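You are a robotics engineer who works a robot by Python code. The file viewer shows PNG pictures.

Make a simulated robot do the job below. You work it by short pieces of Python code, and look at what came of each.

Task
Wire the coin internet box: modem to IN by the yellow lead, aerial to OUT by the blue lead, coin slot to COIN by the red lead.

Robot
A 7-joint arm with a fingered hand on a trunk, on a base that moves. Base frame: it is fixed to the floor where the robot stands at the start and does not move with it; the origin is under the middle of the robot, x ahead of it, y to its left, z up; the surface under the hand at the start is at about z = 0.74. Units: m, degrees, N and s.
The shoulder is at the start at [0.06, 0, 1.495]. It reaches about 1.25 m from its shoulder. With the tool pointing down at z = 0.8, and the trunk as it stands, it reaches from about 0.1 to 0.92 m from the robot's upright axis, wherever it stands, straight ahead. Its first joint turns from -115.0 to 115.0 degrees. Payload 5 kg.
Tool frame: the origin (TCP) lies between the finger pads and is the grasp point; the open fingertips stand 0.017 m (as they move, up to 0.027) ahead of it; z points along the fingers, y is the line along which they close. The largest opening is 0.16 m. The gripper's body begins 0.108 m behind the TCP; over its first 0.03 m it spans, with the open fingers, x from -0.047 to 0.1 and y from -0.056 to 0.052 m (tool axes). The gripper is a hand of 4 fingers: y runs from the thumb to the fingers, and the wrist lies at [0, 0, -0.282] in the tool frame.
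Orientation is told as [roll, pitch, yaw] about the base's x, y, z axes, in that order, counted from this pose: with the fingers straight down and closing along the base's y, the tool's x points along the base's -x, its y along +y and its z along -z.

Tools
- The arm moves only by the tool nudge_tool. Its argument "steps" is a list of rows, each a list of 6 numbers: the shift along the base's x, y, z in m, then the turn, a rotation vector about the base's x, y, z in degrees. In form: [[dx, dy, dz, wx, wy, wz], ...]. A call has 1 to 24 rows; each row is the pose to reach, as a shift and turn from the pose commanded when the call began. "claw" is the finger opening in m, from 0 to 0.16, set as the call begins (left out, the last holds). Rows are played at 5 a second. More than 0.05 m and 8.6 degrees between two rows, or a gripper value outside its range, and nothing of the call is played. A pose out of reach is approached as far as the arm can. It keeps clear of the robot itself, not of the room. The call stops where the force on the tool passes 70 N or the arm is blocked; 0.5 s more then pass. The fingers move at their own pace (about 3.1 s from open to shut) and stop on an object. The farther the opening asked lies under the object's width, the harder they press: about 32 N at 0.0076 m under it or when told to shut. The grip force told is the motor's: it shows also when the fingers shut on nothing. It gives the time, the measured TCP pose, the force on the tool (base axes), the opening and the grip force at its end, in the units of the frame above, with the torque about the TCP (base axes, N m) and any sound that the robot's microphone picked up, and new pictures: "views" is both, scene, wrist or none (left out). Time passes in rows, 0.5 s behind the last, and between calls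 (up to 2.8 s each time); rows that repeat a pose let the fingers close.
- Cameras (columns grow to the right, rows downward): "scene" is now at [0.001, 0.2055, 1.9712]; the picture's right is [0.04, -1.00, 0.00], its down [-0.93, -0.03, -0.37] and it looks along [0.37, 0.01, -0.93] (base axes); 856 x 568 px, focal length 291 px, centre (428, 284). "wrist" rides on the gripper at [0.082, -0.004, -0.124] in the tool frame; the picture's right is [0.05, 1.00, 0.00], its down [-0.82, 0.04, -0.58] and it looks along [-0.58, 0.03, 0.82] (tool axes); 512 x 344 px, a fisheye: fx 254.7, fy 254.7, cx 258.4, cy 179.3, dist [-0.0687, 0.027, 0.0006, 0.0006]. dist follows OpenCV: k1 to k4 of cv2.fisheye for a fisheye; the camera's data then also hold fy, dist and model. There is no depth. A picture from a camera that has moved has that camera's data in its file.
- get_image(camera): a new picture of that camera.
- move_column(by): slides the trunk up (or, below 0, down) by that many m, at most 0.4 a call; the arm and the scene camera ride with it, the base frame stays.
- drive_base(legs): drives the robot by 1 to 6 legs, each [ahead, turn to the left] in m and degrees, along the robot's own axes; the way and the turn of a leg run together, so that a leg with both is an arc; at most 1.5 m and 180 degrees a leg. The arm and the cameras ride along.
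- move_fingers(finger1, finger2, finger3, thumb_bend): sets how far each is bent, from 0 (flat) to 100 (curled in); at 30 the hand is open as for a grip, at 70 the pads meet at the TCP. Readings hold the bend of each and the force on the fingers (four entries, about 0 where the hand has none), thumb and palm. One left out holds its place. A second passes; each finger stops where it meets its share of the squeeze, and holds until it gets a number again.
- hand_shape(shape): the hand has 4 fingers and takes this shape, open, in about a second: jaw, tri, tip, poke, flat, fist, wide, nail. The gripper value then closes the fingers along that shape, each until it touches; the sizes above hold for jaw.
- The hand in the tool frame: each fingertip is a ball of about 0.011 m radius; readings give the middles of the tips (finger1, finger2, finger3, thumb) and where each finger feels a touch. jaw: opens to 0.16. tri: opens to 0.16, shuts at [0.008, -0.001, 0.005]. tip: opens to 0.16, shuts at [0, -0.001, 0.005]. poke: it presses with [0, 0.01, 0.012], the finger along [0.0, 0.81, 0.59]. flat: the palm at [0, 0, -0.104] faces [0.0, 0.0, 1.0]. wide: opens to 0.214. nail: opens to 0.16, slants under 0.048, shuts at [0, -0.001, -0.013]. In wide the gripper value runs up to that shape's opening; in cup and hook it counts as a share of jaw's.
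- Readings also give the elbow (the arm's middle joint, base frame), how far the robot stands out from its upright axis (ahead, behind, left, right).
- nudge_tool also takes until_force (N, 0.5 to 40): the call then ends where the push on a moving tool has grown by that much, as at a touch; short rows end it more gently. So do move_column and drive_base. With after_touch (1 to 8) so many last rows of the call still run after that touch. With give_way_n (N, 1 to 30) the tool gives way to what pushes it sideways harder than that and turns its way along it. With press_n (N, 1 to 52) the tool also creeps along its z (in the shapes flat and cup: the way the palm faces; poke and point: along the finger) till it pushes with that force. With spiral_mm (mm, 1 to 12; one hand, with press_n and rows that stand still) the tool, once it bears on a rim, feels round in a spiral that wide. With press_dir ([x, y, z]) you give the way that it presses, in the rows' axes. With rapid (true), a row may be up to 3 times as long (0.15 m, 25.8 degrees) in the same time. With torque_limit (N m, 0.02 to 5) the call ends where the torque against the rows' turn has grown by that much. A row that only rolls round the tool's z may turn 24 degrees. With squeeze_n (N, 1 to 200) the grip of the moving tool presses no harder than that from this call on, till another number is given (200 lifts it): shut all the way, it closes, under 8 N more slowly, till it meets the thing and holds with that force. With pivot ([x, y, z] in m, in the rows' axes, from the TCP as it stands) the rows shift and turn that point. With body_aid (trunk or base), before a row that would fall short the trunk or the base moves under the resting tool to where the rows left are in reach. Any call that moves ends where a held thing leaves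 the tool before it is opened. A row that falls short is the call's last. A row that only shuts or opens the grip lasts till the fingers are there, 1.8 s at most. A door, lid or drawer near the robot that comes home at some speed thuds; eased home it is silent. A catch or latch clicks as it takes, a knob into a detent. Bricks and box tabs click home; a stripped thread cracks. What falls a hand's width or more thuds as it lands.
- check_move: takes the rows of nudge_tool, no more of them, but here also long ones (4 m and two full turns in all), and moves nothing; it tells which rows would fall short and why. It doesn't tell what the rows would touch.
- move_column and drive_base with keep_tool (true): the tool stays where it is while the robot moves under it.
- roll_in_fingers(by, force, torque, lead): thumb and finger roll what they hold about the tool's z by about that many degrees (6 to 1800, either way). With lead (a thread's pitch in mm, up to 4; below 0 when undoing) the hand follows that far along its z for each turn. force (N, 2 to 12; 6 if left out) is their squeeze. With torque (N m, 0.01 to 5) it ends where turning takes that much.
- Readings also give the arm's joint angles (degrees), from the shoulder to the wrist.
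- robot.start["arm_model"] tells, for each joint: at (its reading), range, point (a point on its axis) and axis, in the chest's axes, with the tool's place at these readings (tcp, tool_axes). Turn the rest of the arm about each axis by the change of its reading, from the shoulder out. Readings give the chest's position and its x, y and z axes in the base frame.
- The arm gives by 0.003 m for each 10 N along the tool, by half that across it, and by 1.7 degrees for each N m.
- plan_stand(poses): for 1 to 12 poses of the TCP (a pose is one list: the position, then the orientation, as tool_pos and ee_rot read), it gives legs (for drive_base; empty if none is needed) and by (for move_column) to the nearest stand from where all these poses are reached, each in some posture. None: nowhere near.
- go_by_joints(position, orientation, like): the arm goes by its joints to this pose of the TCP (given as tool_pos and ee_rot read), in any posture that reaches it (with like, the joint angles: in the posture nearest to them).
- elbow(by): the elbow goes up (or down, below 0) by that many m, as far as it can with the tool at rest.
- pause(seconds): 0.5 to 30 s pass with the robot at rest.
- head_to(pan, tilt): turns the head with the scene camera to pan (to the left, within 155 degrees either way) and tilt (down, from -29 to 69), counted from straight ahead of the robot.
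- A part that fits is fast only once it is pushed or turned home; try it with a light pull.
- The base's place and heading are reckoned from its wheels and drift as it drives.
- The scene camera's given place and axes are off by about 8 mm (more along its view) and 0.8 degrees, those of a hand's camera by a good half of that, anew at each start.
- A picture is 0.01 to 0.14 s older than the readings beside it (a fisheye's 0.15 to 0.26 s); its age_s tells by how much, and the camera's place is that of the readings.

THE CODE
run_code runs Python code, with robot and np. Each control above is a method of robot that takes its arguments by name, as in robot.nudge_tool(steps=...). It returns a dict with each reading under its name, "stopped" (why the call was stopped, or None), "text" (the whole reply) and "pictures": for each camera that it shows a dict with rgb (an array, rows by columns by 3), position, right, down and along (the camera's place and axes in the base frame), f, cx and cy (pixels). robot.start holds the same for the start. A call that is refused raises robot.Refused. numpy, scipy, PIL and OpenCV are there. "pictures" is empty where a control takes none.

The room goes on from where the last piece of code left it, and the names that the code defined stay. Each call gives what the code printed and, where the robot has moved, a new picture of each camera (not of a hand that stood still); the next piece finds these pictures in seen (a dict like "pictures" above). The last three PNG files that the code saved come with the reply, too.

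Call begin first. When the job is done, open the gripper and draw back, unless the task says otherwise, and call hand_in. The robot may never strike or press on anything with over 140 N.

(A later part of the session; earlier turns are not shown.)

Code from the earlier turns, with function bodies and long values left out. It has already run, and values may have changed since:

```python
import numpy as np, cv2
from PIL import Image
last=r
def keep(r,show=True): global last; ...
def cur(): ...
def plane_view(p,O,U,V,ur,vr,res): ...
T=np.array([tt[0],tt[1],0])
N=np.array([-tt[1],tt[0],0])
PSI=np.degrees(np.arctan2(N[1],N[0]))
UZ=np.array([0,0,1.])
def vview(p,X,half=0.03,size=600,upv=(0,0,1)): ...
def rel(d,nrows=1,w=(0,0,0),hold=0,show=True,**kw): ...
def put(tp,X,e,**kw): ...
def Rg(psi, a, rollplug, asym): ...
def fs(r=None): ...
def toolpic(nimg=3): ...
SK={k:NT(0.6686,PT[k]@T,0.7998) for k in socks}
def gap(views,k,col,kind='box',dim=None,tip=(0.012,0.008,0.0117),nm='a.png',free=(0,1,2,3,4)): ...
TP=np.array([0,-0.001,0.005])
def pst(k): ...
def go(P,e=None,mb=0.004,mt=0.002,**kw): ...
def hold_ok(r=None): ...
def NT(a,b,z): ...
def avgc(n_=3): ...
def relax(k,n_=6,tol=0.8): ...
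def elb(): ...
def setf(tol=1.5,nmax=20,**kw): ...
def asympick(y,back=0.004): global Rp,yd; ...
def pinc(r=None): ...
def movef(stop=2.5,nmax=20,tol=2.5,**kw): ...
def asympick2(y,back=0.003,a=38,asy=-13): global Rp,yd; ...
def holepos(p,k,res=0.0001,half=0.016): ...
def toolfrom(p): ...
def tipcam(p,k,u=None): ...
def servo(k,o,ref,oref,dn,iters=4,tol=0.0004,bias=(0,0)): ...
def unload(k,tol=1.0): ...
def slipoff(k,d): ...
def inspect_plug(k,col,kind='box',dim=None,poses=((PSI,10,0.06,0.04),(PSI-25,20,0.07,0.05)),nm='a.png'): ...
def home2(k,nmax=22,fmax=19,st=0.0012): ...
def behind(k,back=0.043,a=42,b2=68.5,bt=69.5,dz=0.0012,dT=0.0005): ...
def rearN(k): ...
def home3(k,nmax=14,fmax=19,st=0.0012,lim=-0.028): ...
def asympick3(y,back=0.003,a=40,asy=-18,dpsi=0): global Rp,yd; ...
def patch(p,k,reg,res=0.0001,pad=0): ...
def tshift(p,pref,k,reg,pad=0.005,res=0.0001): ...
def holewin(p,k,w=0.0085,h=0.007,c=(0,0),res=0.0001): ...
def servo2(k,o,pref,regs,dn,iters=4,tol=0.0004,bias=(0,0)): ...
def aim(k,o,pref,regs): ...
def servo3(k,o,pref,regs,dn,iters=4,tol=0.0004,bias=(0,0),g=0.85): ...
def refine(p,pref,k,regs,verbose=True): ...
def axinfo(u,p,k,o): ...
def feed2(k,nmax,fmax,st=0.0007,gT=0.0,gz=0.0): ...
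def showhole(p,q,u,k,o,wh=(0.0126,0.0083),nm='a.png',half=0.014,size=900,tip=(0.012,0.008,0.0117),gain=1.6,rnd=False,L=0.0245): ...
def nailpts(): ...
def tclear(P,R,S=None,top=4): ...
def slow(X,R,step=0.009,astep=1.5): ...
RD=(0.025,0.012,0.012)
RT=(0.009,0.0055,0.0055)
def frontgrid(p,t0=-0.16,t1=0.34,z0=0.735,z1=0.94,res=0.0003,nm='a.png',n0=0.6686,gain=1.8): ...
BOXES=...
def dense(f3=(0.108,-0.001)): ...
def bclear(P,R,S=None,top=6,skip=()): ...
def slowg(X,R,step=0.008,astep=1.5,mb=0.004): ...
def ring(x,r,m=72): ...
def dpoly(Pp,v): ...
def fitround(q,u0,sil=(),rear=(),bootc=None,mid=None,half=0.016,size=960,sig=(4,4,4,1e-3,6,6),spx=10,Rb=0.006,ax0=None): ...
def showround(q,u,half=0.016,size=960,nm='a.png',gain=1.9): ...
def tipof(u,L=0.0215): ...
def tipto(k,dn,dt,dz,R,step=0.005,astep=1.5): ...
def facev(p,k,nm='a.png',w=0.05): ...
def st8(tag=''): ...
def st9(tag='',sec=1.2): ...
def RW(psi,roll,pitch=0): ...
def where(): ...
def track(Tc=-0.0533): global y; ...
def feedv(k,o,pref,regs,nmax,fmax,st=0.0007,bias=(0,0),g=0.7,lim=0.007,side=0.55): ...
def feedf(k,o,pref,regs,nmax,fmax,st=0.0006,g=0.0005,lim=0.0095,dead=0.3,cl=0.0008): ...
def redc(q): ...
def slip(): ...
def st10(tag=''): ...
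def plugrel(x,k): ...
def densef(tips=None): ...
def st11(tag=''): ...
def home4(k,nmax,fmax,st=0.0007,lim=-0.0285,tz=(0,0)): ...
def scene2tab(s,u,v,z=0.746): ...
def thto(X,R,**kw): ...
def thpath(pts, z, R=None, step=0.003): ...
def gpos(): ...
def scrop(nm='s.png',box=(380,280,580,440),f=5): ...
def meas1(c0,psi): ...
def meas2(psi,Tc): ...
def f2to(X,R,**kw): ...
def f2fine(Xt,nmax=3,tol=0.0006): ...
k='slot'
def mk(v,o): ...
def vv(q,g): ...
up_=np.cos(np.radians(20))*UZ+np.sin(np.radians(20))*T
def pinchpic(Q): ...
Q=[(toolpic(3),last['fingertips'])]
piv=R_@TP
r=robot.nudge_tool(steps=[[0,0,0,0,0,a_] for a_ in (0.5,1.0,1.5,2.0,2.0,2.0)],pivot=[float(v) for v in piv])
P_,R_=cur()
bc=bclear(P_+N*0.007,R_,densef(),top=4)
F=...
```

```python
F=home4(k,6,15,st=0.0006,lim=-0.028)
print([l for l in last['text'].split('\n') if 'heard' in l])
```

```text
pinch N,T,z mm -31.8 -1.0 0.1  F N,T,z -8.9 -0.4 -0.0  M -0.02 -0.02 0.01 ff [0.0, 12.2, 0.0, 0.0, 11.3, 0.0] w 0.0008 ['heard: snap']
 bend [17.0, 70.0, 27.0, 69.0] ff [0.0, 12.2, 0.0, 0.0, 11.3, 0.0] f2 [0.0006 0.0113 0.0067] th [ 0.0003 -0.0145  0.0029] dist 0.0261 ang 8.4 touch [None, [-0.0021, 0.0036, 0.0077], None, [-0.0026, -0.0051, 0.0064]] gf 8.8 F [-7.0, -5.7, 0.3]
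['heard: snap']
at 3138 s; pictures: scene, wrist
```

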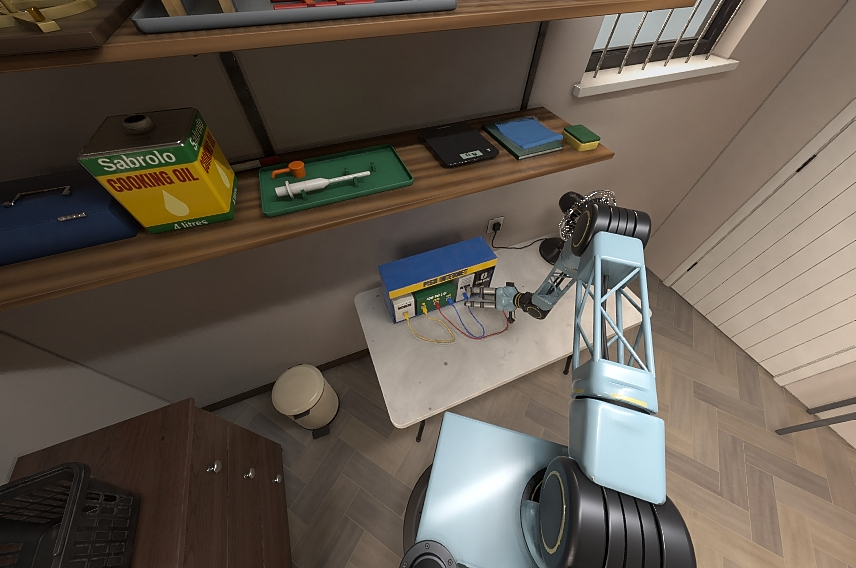

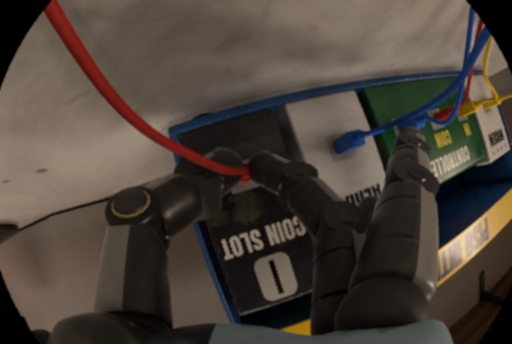

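```python
F=home4(k,4,13,st=0.0006,lim=-0.028)
for i in range(14):
    r=rel(-N*0.0006,1,hold=2,show=False); F=pst(k)
    if F@N>2.0 or 'heard' in r['text'] or not hold_ok(): break
```

```text
pinch N,T,z mm -31.3 -1.2 -0.4  F N,T,z -8.5 -0.3 -0.4  M 0.0 -0.02 0.01 ff [0.0, 12.2, 0.0, 0.0, 11.4, 0.1] w 0.0008 []
 pinch N,T,z mm -31.3 -1.1 -0.4  F N,T,z -9.3 -0.2 0.0  M -0.04 -0.02 -0.02 ff [0.1, 12.2, 0.1, 0.1, 11.3, 0.0] w 0.0008 []
 pinch N,T,z mm -30.6 -1.1 -0.6  F N,T,z -10.4 -0.6 -0.3  M 0.0 -0.05 0.04 ff [0.0, 12.8, 0.1, 0.0, 11.3, 0.0] w 0.0008 []
 pinch N,T,z mm -30.5 -1.0 -0.6  F N,T,z -12.1 -0.9 0.3  M 0.02 -0.02 0.01 ff [0.0, 13.3, 0.1, 0.0, 11.6, 0.1] w 0.0008 []
 bend [17.0, 70.0, 27.0, 69.0] ff [0.0, 13.3, 0.1, 0.0, 11.6, 0.1] f2 [0.0006 0.0113 0.0067] th [ 0.0003 -0.0145  0.0029] dist 0.0261 ang 8.4 touch [None, [-0.0014, 0.0033, 0.0079], None, [-0.0039, -0.0053, 0.0064]] gf 8.7 F [-9.3, -7.2, -0.1]
 pinch N,T,z mm -30.6 -1.1 -0.5  F N,T,z -10.4 -0.2 -0.2  M 0.01 0.01 -0.01 ff [0.1, 12.6, 0.0, 0.1, 11.6, 0.0] w 0.0008 []
 pinch N,T,z mm -30.5 -1.1 -0.5  F N,T,z -10.1 0.1 0.1  M 0.03 -0.01 0.0 ff [0.1, 12.6, 0.1, 0.1, 11.6, 0.0] w 0.0008 []
 pinch N,T,z mm -30.7 -1.2 -0.4  F N,T,z -7.6 -0.8 0.1  M -0.0 -0.03 0.01 ff [0.0, 11.9, 0.0, 0.0, 10.9, 0.0] w 0.0008 []
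 pinch N,T,z mm -30.7 -1.2 -0.4  F N,T,z -7.7 -1.5 -0.1  M -0.02 -0.03 -0.03 ff [0.0, 11.9, 0.0, 0.1, 10.9, 0.0] w 0.0008 []
 pinch N,T,z mm -30.9 -1.3 -0.3  F N,T,z -5.3 0.3 -0.2  M 0.03 -0.04 -0.03 ff [0.0, 11.0, 0.0, 0.0, 10.8, 0.1] w 0.0008 []
 pinch N,T,z mm -30.9 -1.3 -0.3  F N,T,z -5.6 0.1 -0.1  M 0.03 -0.03 0.02 ff [0.0, 11.0, 0.0, 0.1, 10.7, 0.0] w 0.0008 []
 pinch N,T,z mm -31.0 -1.3 -0.1  F N,T,z -2.6 -0.8 -0.2  M 0.0 -0.04 -0.01 ff [0.0, 10.2, 0.0, 0.0, 9.9, 0.0] w 0.0007 []
 pinch N,T,z mm -31.0 -1.3 -0.0  F N,T,z -3.1 -1.0 0.1  M -0.01 0.0 -0.02 ff [0.1, 10.4, 0.0, 0.0, 9.9, 0.1] w 0.0007 []
 pinch N,T,z mm -30.8 -0.7 0.9  F N,T,z -0.6 0.0 0.1  M 0.0 0.0 -0.01 ff [0.0, 9.7, 0.0, 0.1, 9.7, 0.0] w 0.0007 []
 pinch N,T,z mm -30.8 -0.6 1.1  F N,T,z -1.8 -0.5 -0.3  M 0.01 -0.02 -0.01 ff [0.0, 9.7, 0.0, 0.0, 9.7, 0.0] w 0.0007 []
 pinch N,T,z mm -31.0 -0.4 0.9  F N,T,z 1.3 -0.3 -0.4  M -0.02 -0.0 0.04 ff [0.0, 9.4, 0.0, 0.0, 8.4, 0.0] w 0.0007 []
 pinch N,T,z mm -31.1 -0.4 0.7  F N,T,z 2.0 -1.0 0.2  M -0.02 -0.01 0.0 ff [0.0, 9.4, 0.1, 0.0, 8.2, 0.0] w 0.0007 []
 pinch N,T,z mm -31.9 -1.6 -0.5  F N,T,z 5.0 -0.3 -0.3  M 0.02 0.01 0.0 ff [0.0, 8.4, 0.1, 0.0, 7.7, 0.0] w 0.0006 []
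at 3150 s; pictures: scene, wrist
```

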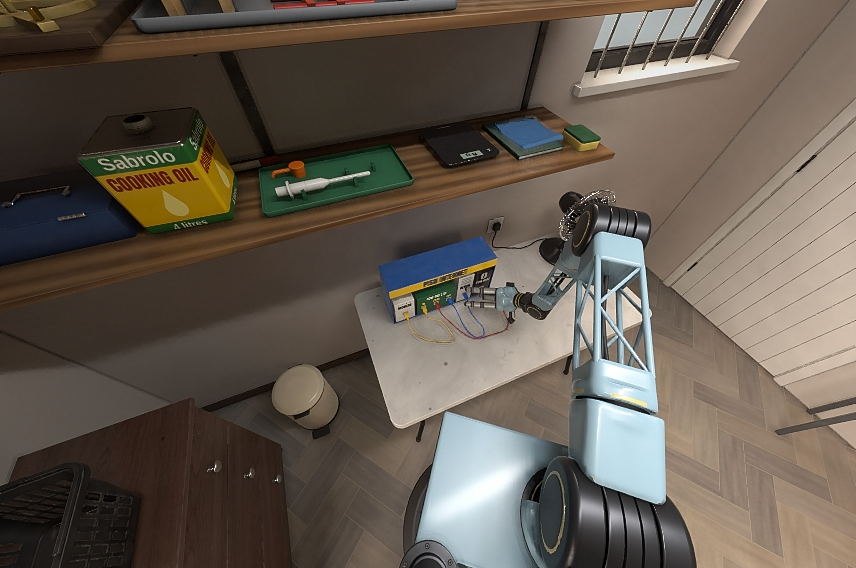

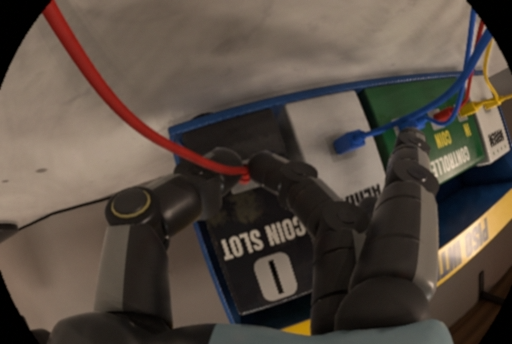

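```python
F=home4(k,16,12.5,st=0.0008,lim=-0.028)
for i in range(10):
    if -F@N<3.0: break
    r=rel(-N*0.0008,1,hold=2,show=False); F=pst(k)
rel([0,0,0],1,hold=10,claw=0.022,show=False); keep(robot.pause(seconds=0.8),False); pst(k); fs()
if max(last['finger forces'])<0.5:
    r=rel(up_*0.012-N*0.004,8,until_force=2,show=False); print(r['stopped'])
    if not r['stopped']: r=rel(up_*0.04-N*0.02,8,show=False)
fs()
```

```text
pinch N,T,z mm -31.7 -1.8 -0.1  F N,T,z 3.3 0.0 -0.3  M -0.03 -0.04 -0.02 ff [0.0, 8.4, 0.0, 0.0, 8.4, 0.1] w 0.0006 []
 pinch N,T,z mm -31.6 -1.9 -0.5  F N,T,z 2.4 -0.0 0.0  M -0.02 0.04 -0.01 ff [0.0, 9.1, 0.0, 0.0, 8.4, 0.0] w 0.0006 []
 pinch N,T,z mm -31.5 -1.8 -0.0  F N,T,z 0.3 -0.2 -0.4  M 0.03 -0.02 0.07 ff [0.1, 9.2, 0.1, 0.0, 8.9, 0.1] w 0.0006 []
 pinch N,T,z mm -31.3 -1.5 -0.2  F N,T,z -2.9 -0.5 -0.4  M -0.01 -0.01 -0.01 ff [0.1, 10.0, 0.0, 0.1, 8.8, 0.1] w 0.0006 []
 pinch N,T,z mm -31.3 -1.6 -0.3  F N,T,z -3.7 -0.0 0.4  M -0.01 -0.01 0.05 ff [0.1, 10.1, 0.1, 0.1, 9.3, 0.1] w 0.0006 []
 pinch N,T,z mm -30.9 -0.9 0.2  F N,T,z -5.0 -0.2 0.1  M 0.0 0.01 0.03 ff [0.0, 10.5, 0.1, 0.0, 10.0, 0.1] w 0.0006 []
 pinch N,T,z mm -30.9 -0.9 0.2  F N,T,z -5.4 -0.1 0.2  M 0.03 -0.03 0.06 ff [0.0, 10.6, 0.0, 0.0, 9.9, 0.0] w 0.0006 []
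 pinch N,T,z mm -30.7 -0.8 0.0  F N,T,z -7.7 -0.7 0.1  M 0.0 -0.04 0.01 ff [0.0, 11.5, 0.0, 0.1, 10.7, 0.0] w 0.0006 []
 pinch N,T,z mm -29.9 -0.6 -1.1  F N,T,z -10.3 -0.9 -0.4  M -0.0 -0.01 0.02 ff [0.1, 12.5, 0.1, 0.0, 10.9, 0.0] w 0.0007 []
 pinch N,T,z mm -29.9 -0.6 -1.1  F N,T,z -10.5 -0.2 0.2  M 0.01 -0.07 0.04 ff [0.1, 12.5, 0.0, 0.0, 10.9, 0.1] w 0.0007 []
 pinch N,T,z mm -29.7 -0.7 -1.1  F N,T,z -13.2 -0.9 -0.2  M 0.02 -0.06 0.04 ff [0.0, 13.3, 0.0, 0.0, 12.2, 0.1] w 0.0011 []
 bend [17.0, 70.0, 27.0, 69.0] ff [0.0, 13.3, 0.0, 0.0, 12.2, 0.1] f2 [-0.0001  0.0099  0.0074] th [ 0.0003 -0.0145  0.0029] dist 0.0248 ang 10.4 touch [None, [-0.0024, 0.0035, 0.0082], None, [-0.0031, -0.0053, 0.0064]] gf 9.5 F [-10.0, -6.9, -0.2]
 pinch N,T,z mm -29.8 -0.7 -1.0  F N,T,z -10.6 -0.9 -0.0  M 0.0 -0.07 0.04 ff [0.0, 12.8, 0.0, 0.0, 11.7, 0.1] w 0.0011 []
 pinch N,T,z mm -29.8 -0.7 -1.0  F N,T,z -10.5 -0.9 -0.4  M 0.02 -0.03 -0.01 ff [0.0, 12.8, 0.1, 0.0, 11.7, 0.0] w 0.0011 []
 pinch N,T,z mm -29.9 -0.8 -0.9  F N,T,z -8.9 -0.2 0.1  M -0.01 -0.05 -0.01 ff [0.0, 11.7, 0.1, 0.1, 11.5, 0.0] w 0.0011 []
 pinch N,T,z mm -30.1 -0.8 -0.8  F N,T,z -6.0 0.3 -0.2  M -0.01 -0.04 0.01 ff [0.1, 11.2, 0.0, 0.0, 10.9, 0.1] w 0.0011 []
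 pinch N,T,z mm -30.1 -0.8 -0.8  F N,T,z -6.0 -1.1 0.1  M -0.03 -0.01 0.02 ff [0.0, 11.2, 0.1, 0.0, 10.6, 0.0] w 0.0011 []
 pinch N,T,z mm -30.2 -0.9 -0.9  F N,T,z -3.7 0.2 0.4  M 0.0 -0.02 0.02 ff [0.0, 10.2, 0.0, 0.0, 10.5, 0.0] w 0.001 []
 pinch N,T,z mm -30.3 -0.7 -0.7  F N,T,z -2.8 -0.2 -0.2  M -0.03 -0.07 0.0 ff [0.0, 10.5, 0.0, 0.1, 10.0, 0.0] w 0.001 []
 pinch N,T,z mm -29.7 -0.9 -0.9  F N,T,z 0.1 0.0 -0.0  M -0.02 -0.01 -0.02 ff [0.0, 0.0, 0.0, 0.0, 0.0, 0.1] w 0.0235 []
 bend [2.0, 65.0, 3.0, 64.0] ff [0.0, 0.0, 0.0, 0.0, 0.0, 0.1] f2 [0.0003 0.0224 0.0053] th [-0.0009 -0.0243  0.0039] dist 0.0467 ang 1.7 touch None gf 0.1 F [-0.2, 0.1, 0.4]
None
 bend [2.0, 65.0, 3.0, 64.0] ff [0.0, 0.1, 0.0, 0.0, 0.1, 0.0] f2 [0.0003 0.0224 0.0053] th [-0.0009 -0.0243  0.0039] dist 0.0467 ang 1.7 touch None gf 0.0 F [0.8, 0.4, 0.4]
at 3171 s; pictures: scene, wrist
```

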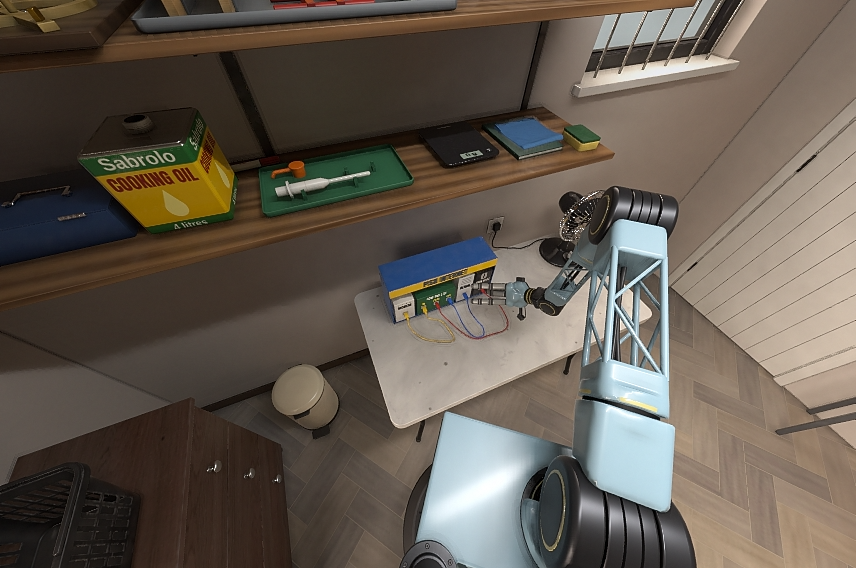

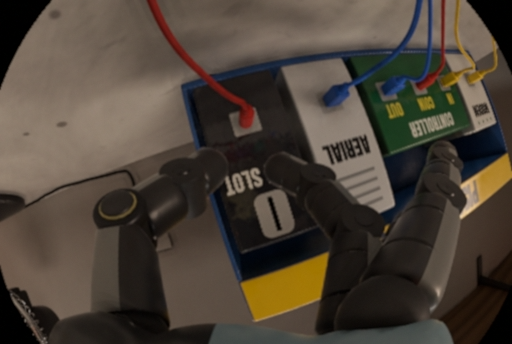

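```python
BOXES['pslot']=([0.6316,SK['slot']@T-0.006,0.793],[0.6686,SK['slot']@T+0.006,0.806])
VI={}
def look(kk,ps,a,rl,dn,dt,dz):
    Rv=Rg(ps,a,rl,0); Xv=SK[kk]-N*dn+T*dt+UZ*dz; bc=bclear(Xv-Rv@TP,Rv,densef(),top=2)
    if bc[0][0]<12: print('skip',kk,bc); return
    r=put(TP,Xv,Rv,show=False,step=0.015); keep(robot.pause(seconds=0.6),False); VI.setdefault(kk,[]).append(avgc(4)); e_=np.array(last['elbow'])@N
    print(kk,bc[0],'elbow N',round(e_,3),r['stopped'])
    if e_>0.445 or r['stopped']: raise RuntimeError('elbow/stop')
look('slot',PSI+5,25,5,0.05,0.004,0.057)
for kk in ('slot','aerial','OUT','COIN','IN'):
    look(kk,PSI+42,35,8,0.075,0.01,0.064)
ims=[np.clip(vview(VI[kk][-1],SK[kk]-N*0.015,0.03,600)*1.9,0,255).astype(np.uint8) for kk in VI]
ims+= [np.clip(vview(VI['slot'][0],SK['slot']-N*0.015,0.03,600)*1.9,0,255).astype(np.uint8)]
Image.fromarray(np.vstack([np.hstack(ims[:3]),np.hstack(ims[3:6])])).save('a.png')
x=gap(VI['slot'],'slot','red',kind='cyl',dim=RD,tip=RT,nm=None,free=(0,1,2))
```

```text
slot (28.1, 'wr', 'th') elbow N 0.35 None
slot (30.9, 'wr', 'thd') elbow N 0.337 None
aerial (36.9, 'band', 'thk') elbow N 0.342 None
OUT (36.9, 'band', 'thk') elbow N 0.348 None
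COIN (36.9, 'band', 'thk') elbow N 0.354 None
IN (36.9, 'band', 'thk') elbow N 0.358 None
fit c [683.3038 187.9273 800.2219] ypr [37.648  0.    90.   ] dim [25. 12. 12.] rms 0.24781693289887652
slot shoulder N,T,z mm -0.3 0.6 0.4 yaw 0.0
at 3183 s; pictures: scene, wrist, a.png
```

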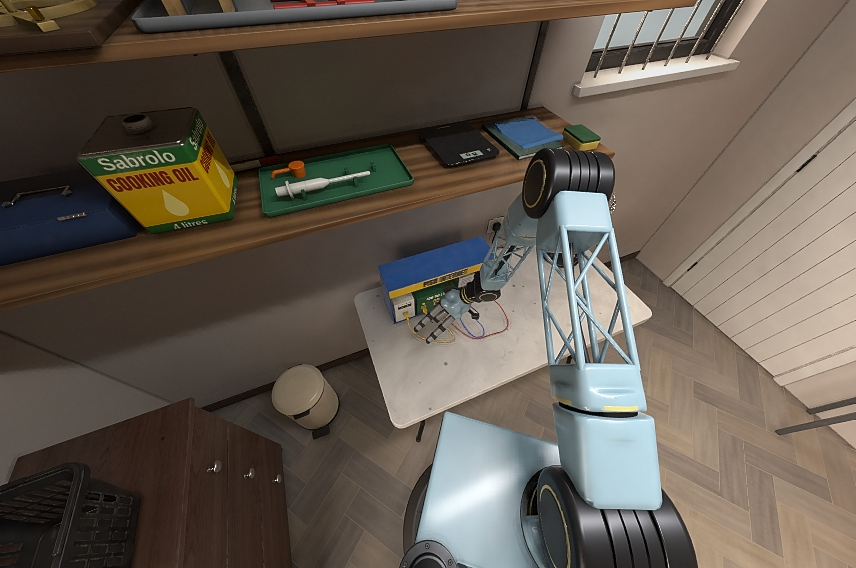

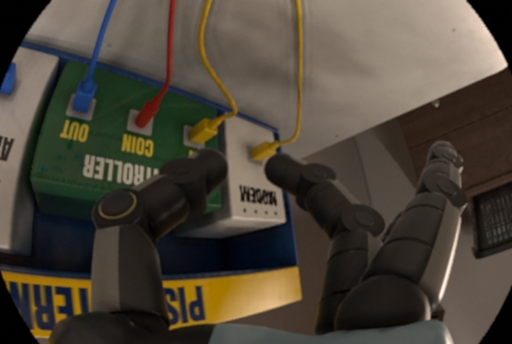

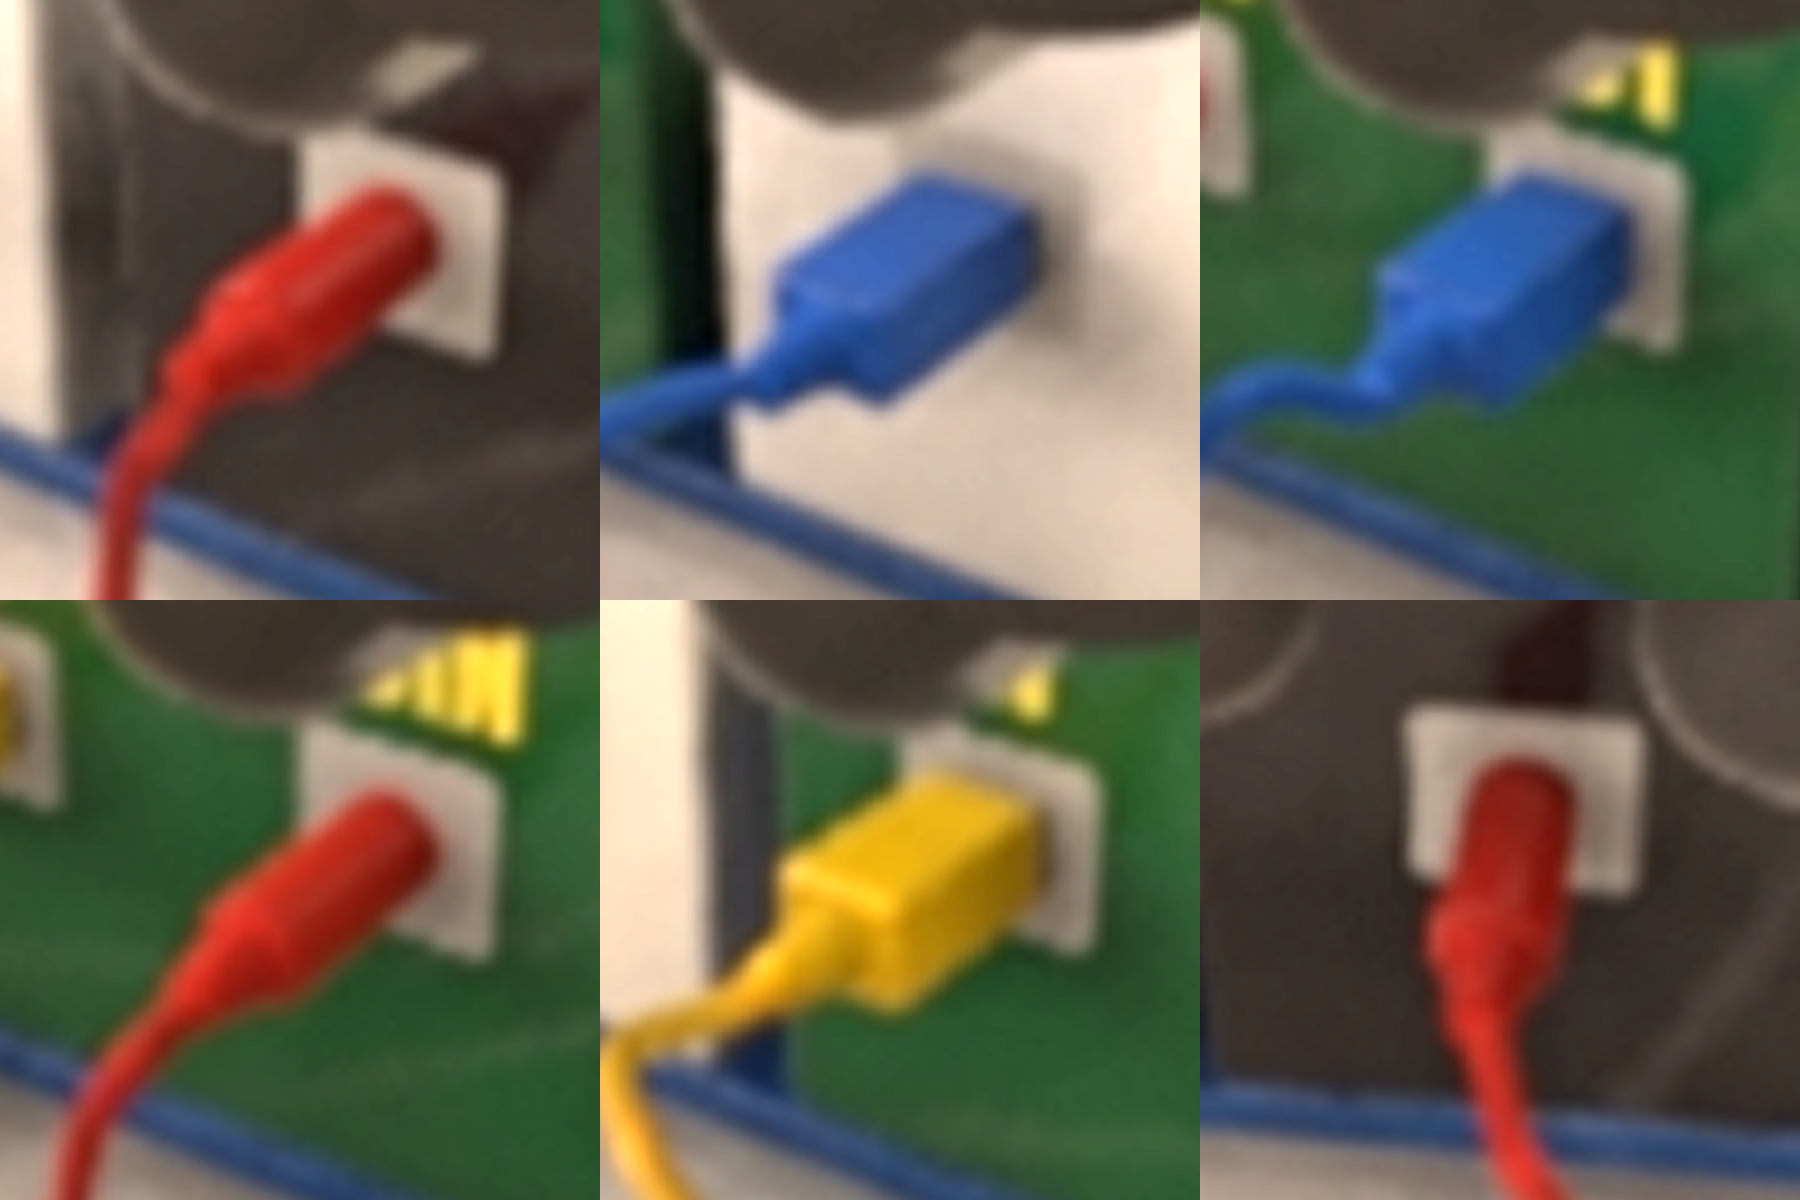

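```python
look('modem',PSI+42,35,8,0.075,0.01,0.064)
for kk,col in (('modem','yellow'),('IN','yellow'),('OUT','blue'),('aerial','blue')):
    gap(VI[kk][-1:],kk,col,nm=None,free=(0,1))
for kk in ('COIN','slot'):
    gap(VI[kk][-1:],kk,'red',kind='cyl',dim=RD,nm=None,free=(0,1))
Image.fromarray(np.clip(vview(VI['modem'][-1],SK['modem']-N*0.015,0.03,600)*1.7,0,255).astype(np.uint8)).save('a.png')
go(NT(0.48,0.08,0.93),Rg(PSI,25,0,0),show=False,step=0.02); elb()
keep(robot.hand_shape(shape='jaw'),False); rel([0,0,0],1,hold=16,claw=0.16,show=False); keep(robot.pause(seconds=1),False); fs()
p=avgc(4)
v=plane_view(p,NT(0.6686,0.09,0.83),T,UZ,(-0.25,0.25),(-0.13,0.14),0.0003); Image.fromarray(np.clip(v*1.6,0,255).astype(np.uint8)).save('b.png')
go(NT(0.36,0.33,0.98),Rg(10,10,0,0),show=False,step=0.025); elb()
keep(robot.pause(seconds=5),False); scrop('s.png',box=(350,210,570,400),f=5)
```

```text
modem (36.9, 'band', 'thk') elbow N 0.375 None
fit c [466.7506 473.7355 799.8   ] ypr [37.648  0.    90.   ] dim [25. 12. 15.] rms 0.08537092435759992
modem shoulder N,T,z mm 2.8 -0.9 0.0 yaw 0.0
fit c [514.9224 406.5437 799.8   ] ypr [37.648  0.    90.   ] dim [25. 12. 15.] rms 0.21544557489397087
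IN shoulder N,T,z mm -0.1 -0.4 0.0 yaw 0.0
fit c [584.7635 314.8603 799.8   ] ypr [37.648  0.    90.   ] dim [25. 12. 15.] rms 0.2044452540535919
OUT shoulder N,T,z mm -0.8 -1.1 0.0 yaw 0.0
fit c [631.1887 256.7477 799.8   ] ypr [37.648  0.    90.   ] dim [25. 12. 15.] rms 0.17151670559321605
aerial shoulder N,T,z mm 0.5 -1.7 0.0 yaw 0.0
fit c [551.2448 359.1777 799.8   ] ypr [37.648  0.    90.   ] dim [25. 12. 12.] rms 0.08003808952191398
COIN shoulder N,T,z mm -0.2 1.3 0.0 yaw 0.0
fit c [683.8459 188.397  799.8   ] ypr [37.648  0.    90.   ] dim [25. 12. 12.] rms 0.25541938051389235
slot shoulder N,T,z mm 0.4 0.6 0.0 yaw 0.0
elbow N,T,z 0.332 0.015 1.639 joints [-29.3, 48.4, -9.4, 132.1, -28.1, -28.2, -75.0]
 bend [29.0, 30.0, 30.0, 30.0] ff [0.0, 0.0, 0.1, 0.0, 0.1, 0.1] f2 [-0.0003  0.0901  0.0062] th [ 0.     -0.0918  0.0039] dist 0.1819 ang 0.7 touch None gf 0.0 F [0.0, -0.4, 0.2]
elbow N,T,z 0.153 0.242 1.685 joints [17.8, 41.8, 14.2, 123.6, -44.7, 8.9, -64.1]
at 3201 s; pictures: scene, wrist, a.png, b.png, s.png
```

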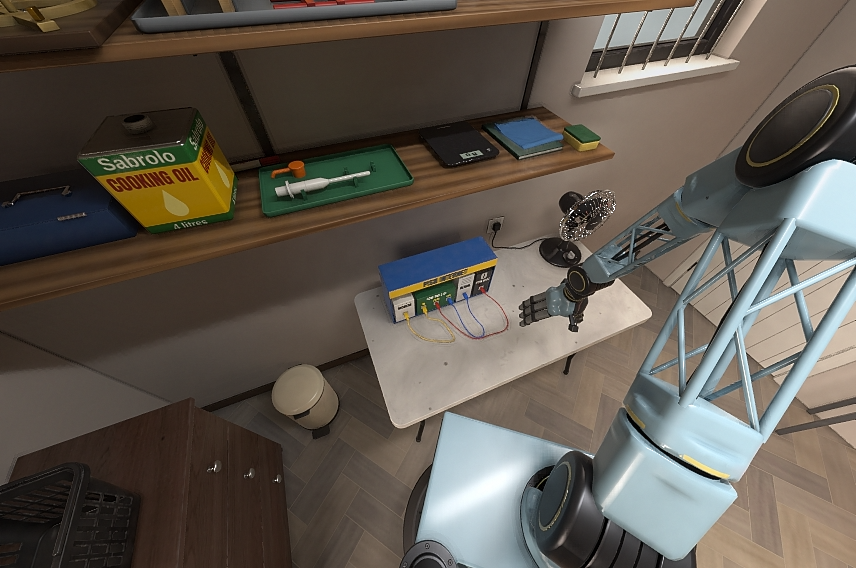

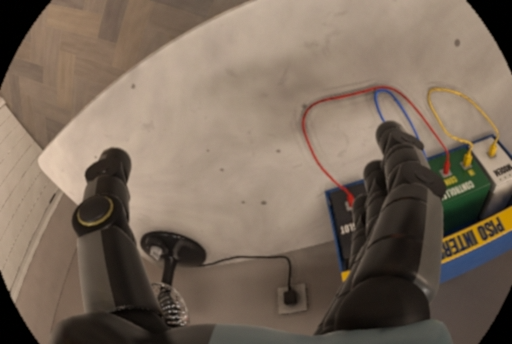

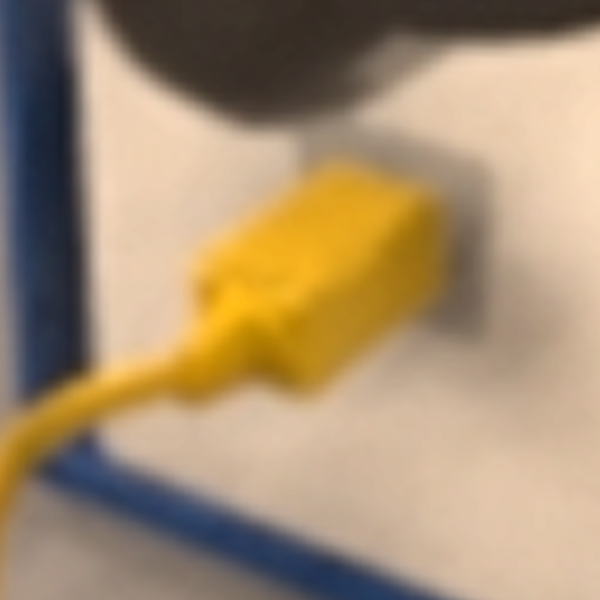

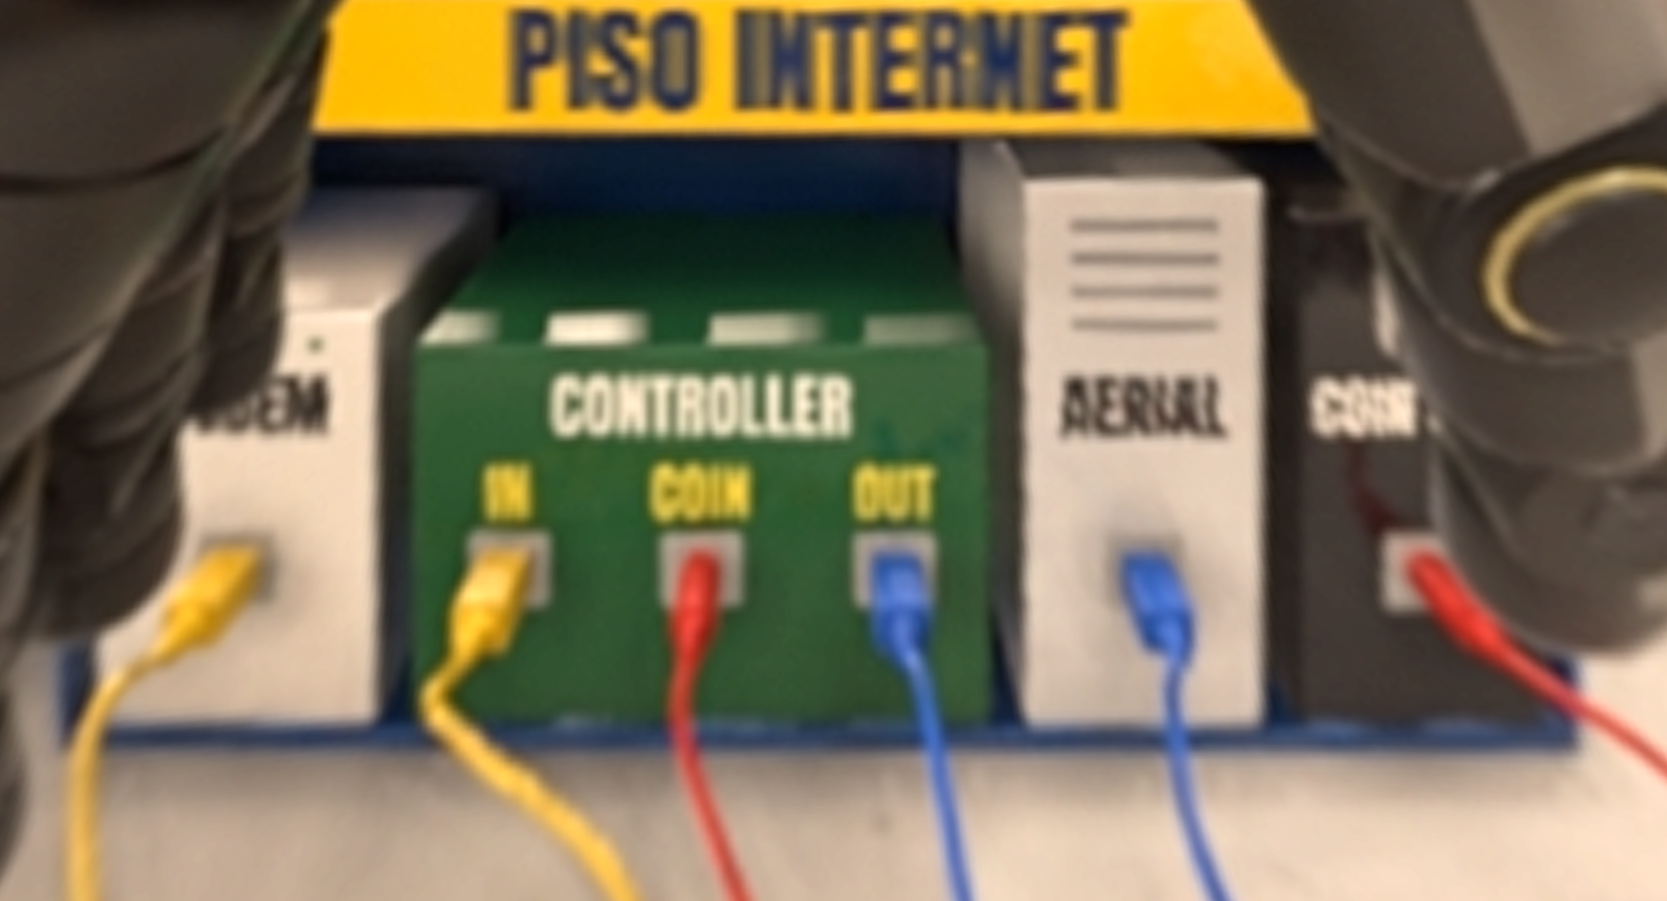

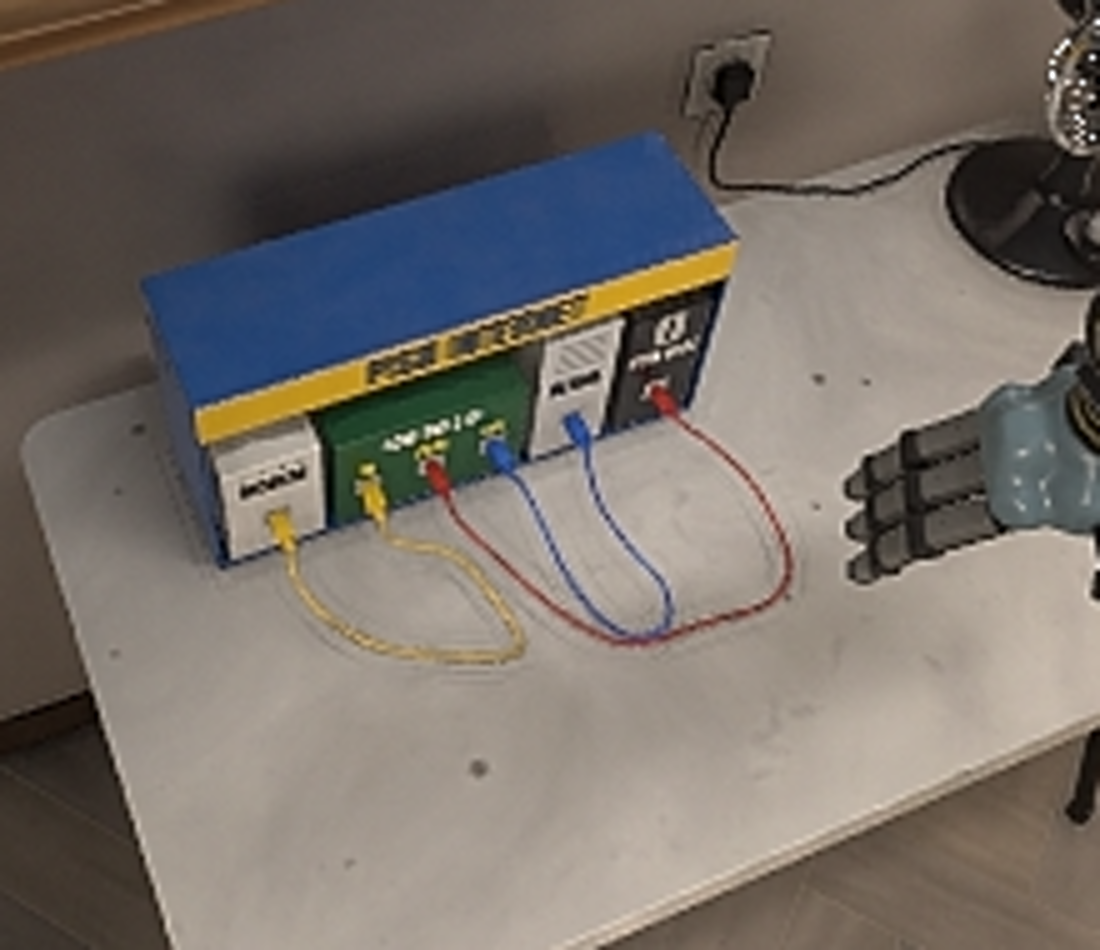

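Request:
hand_in()

```text
Handed in.
```

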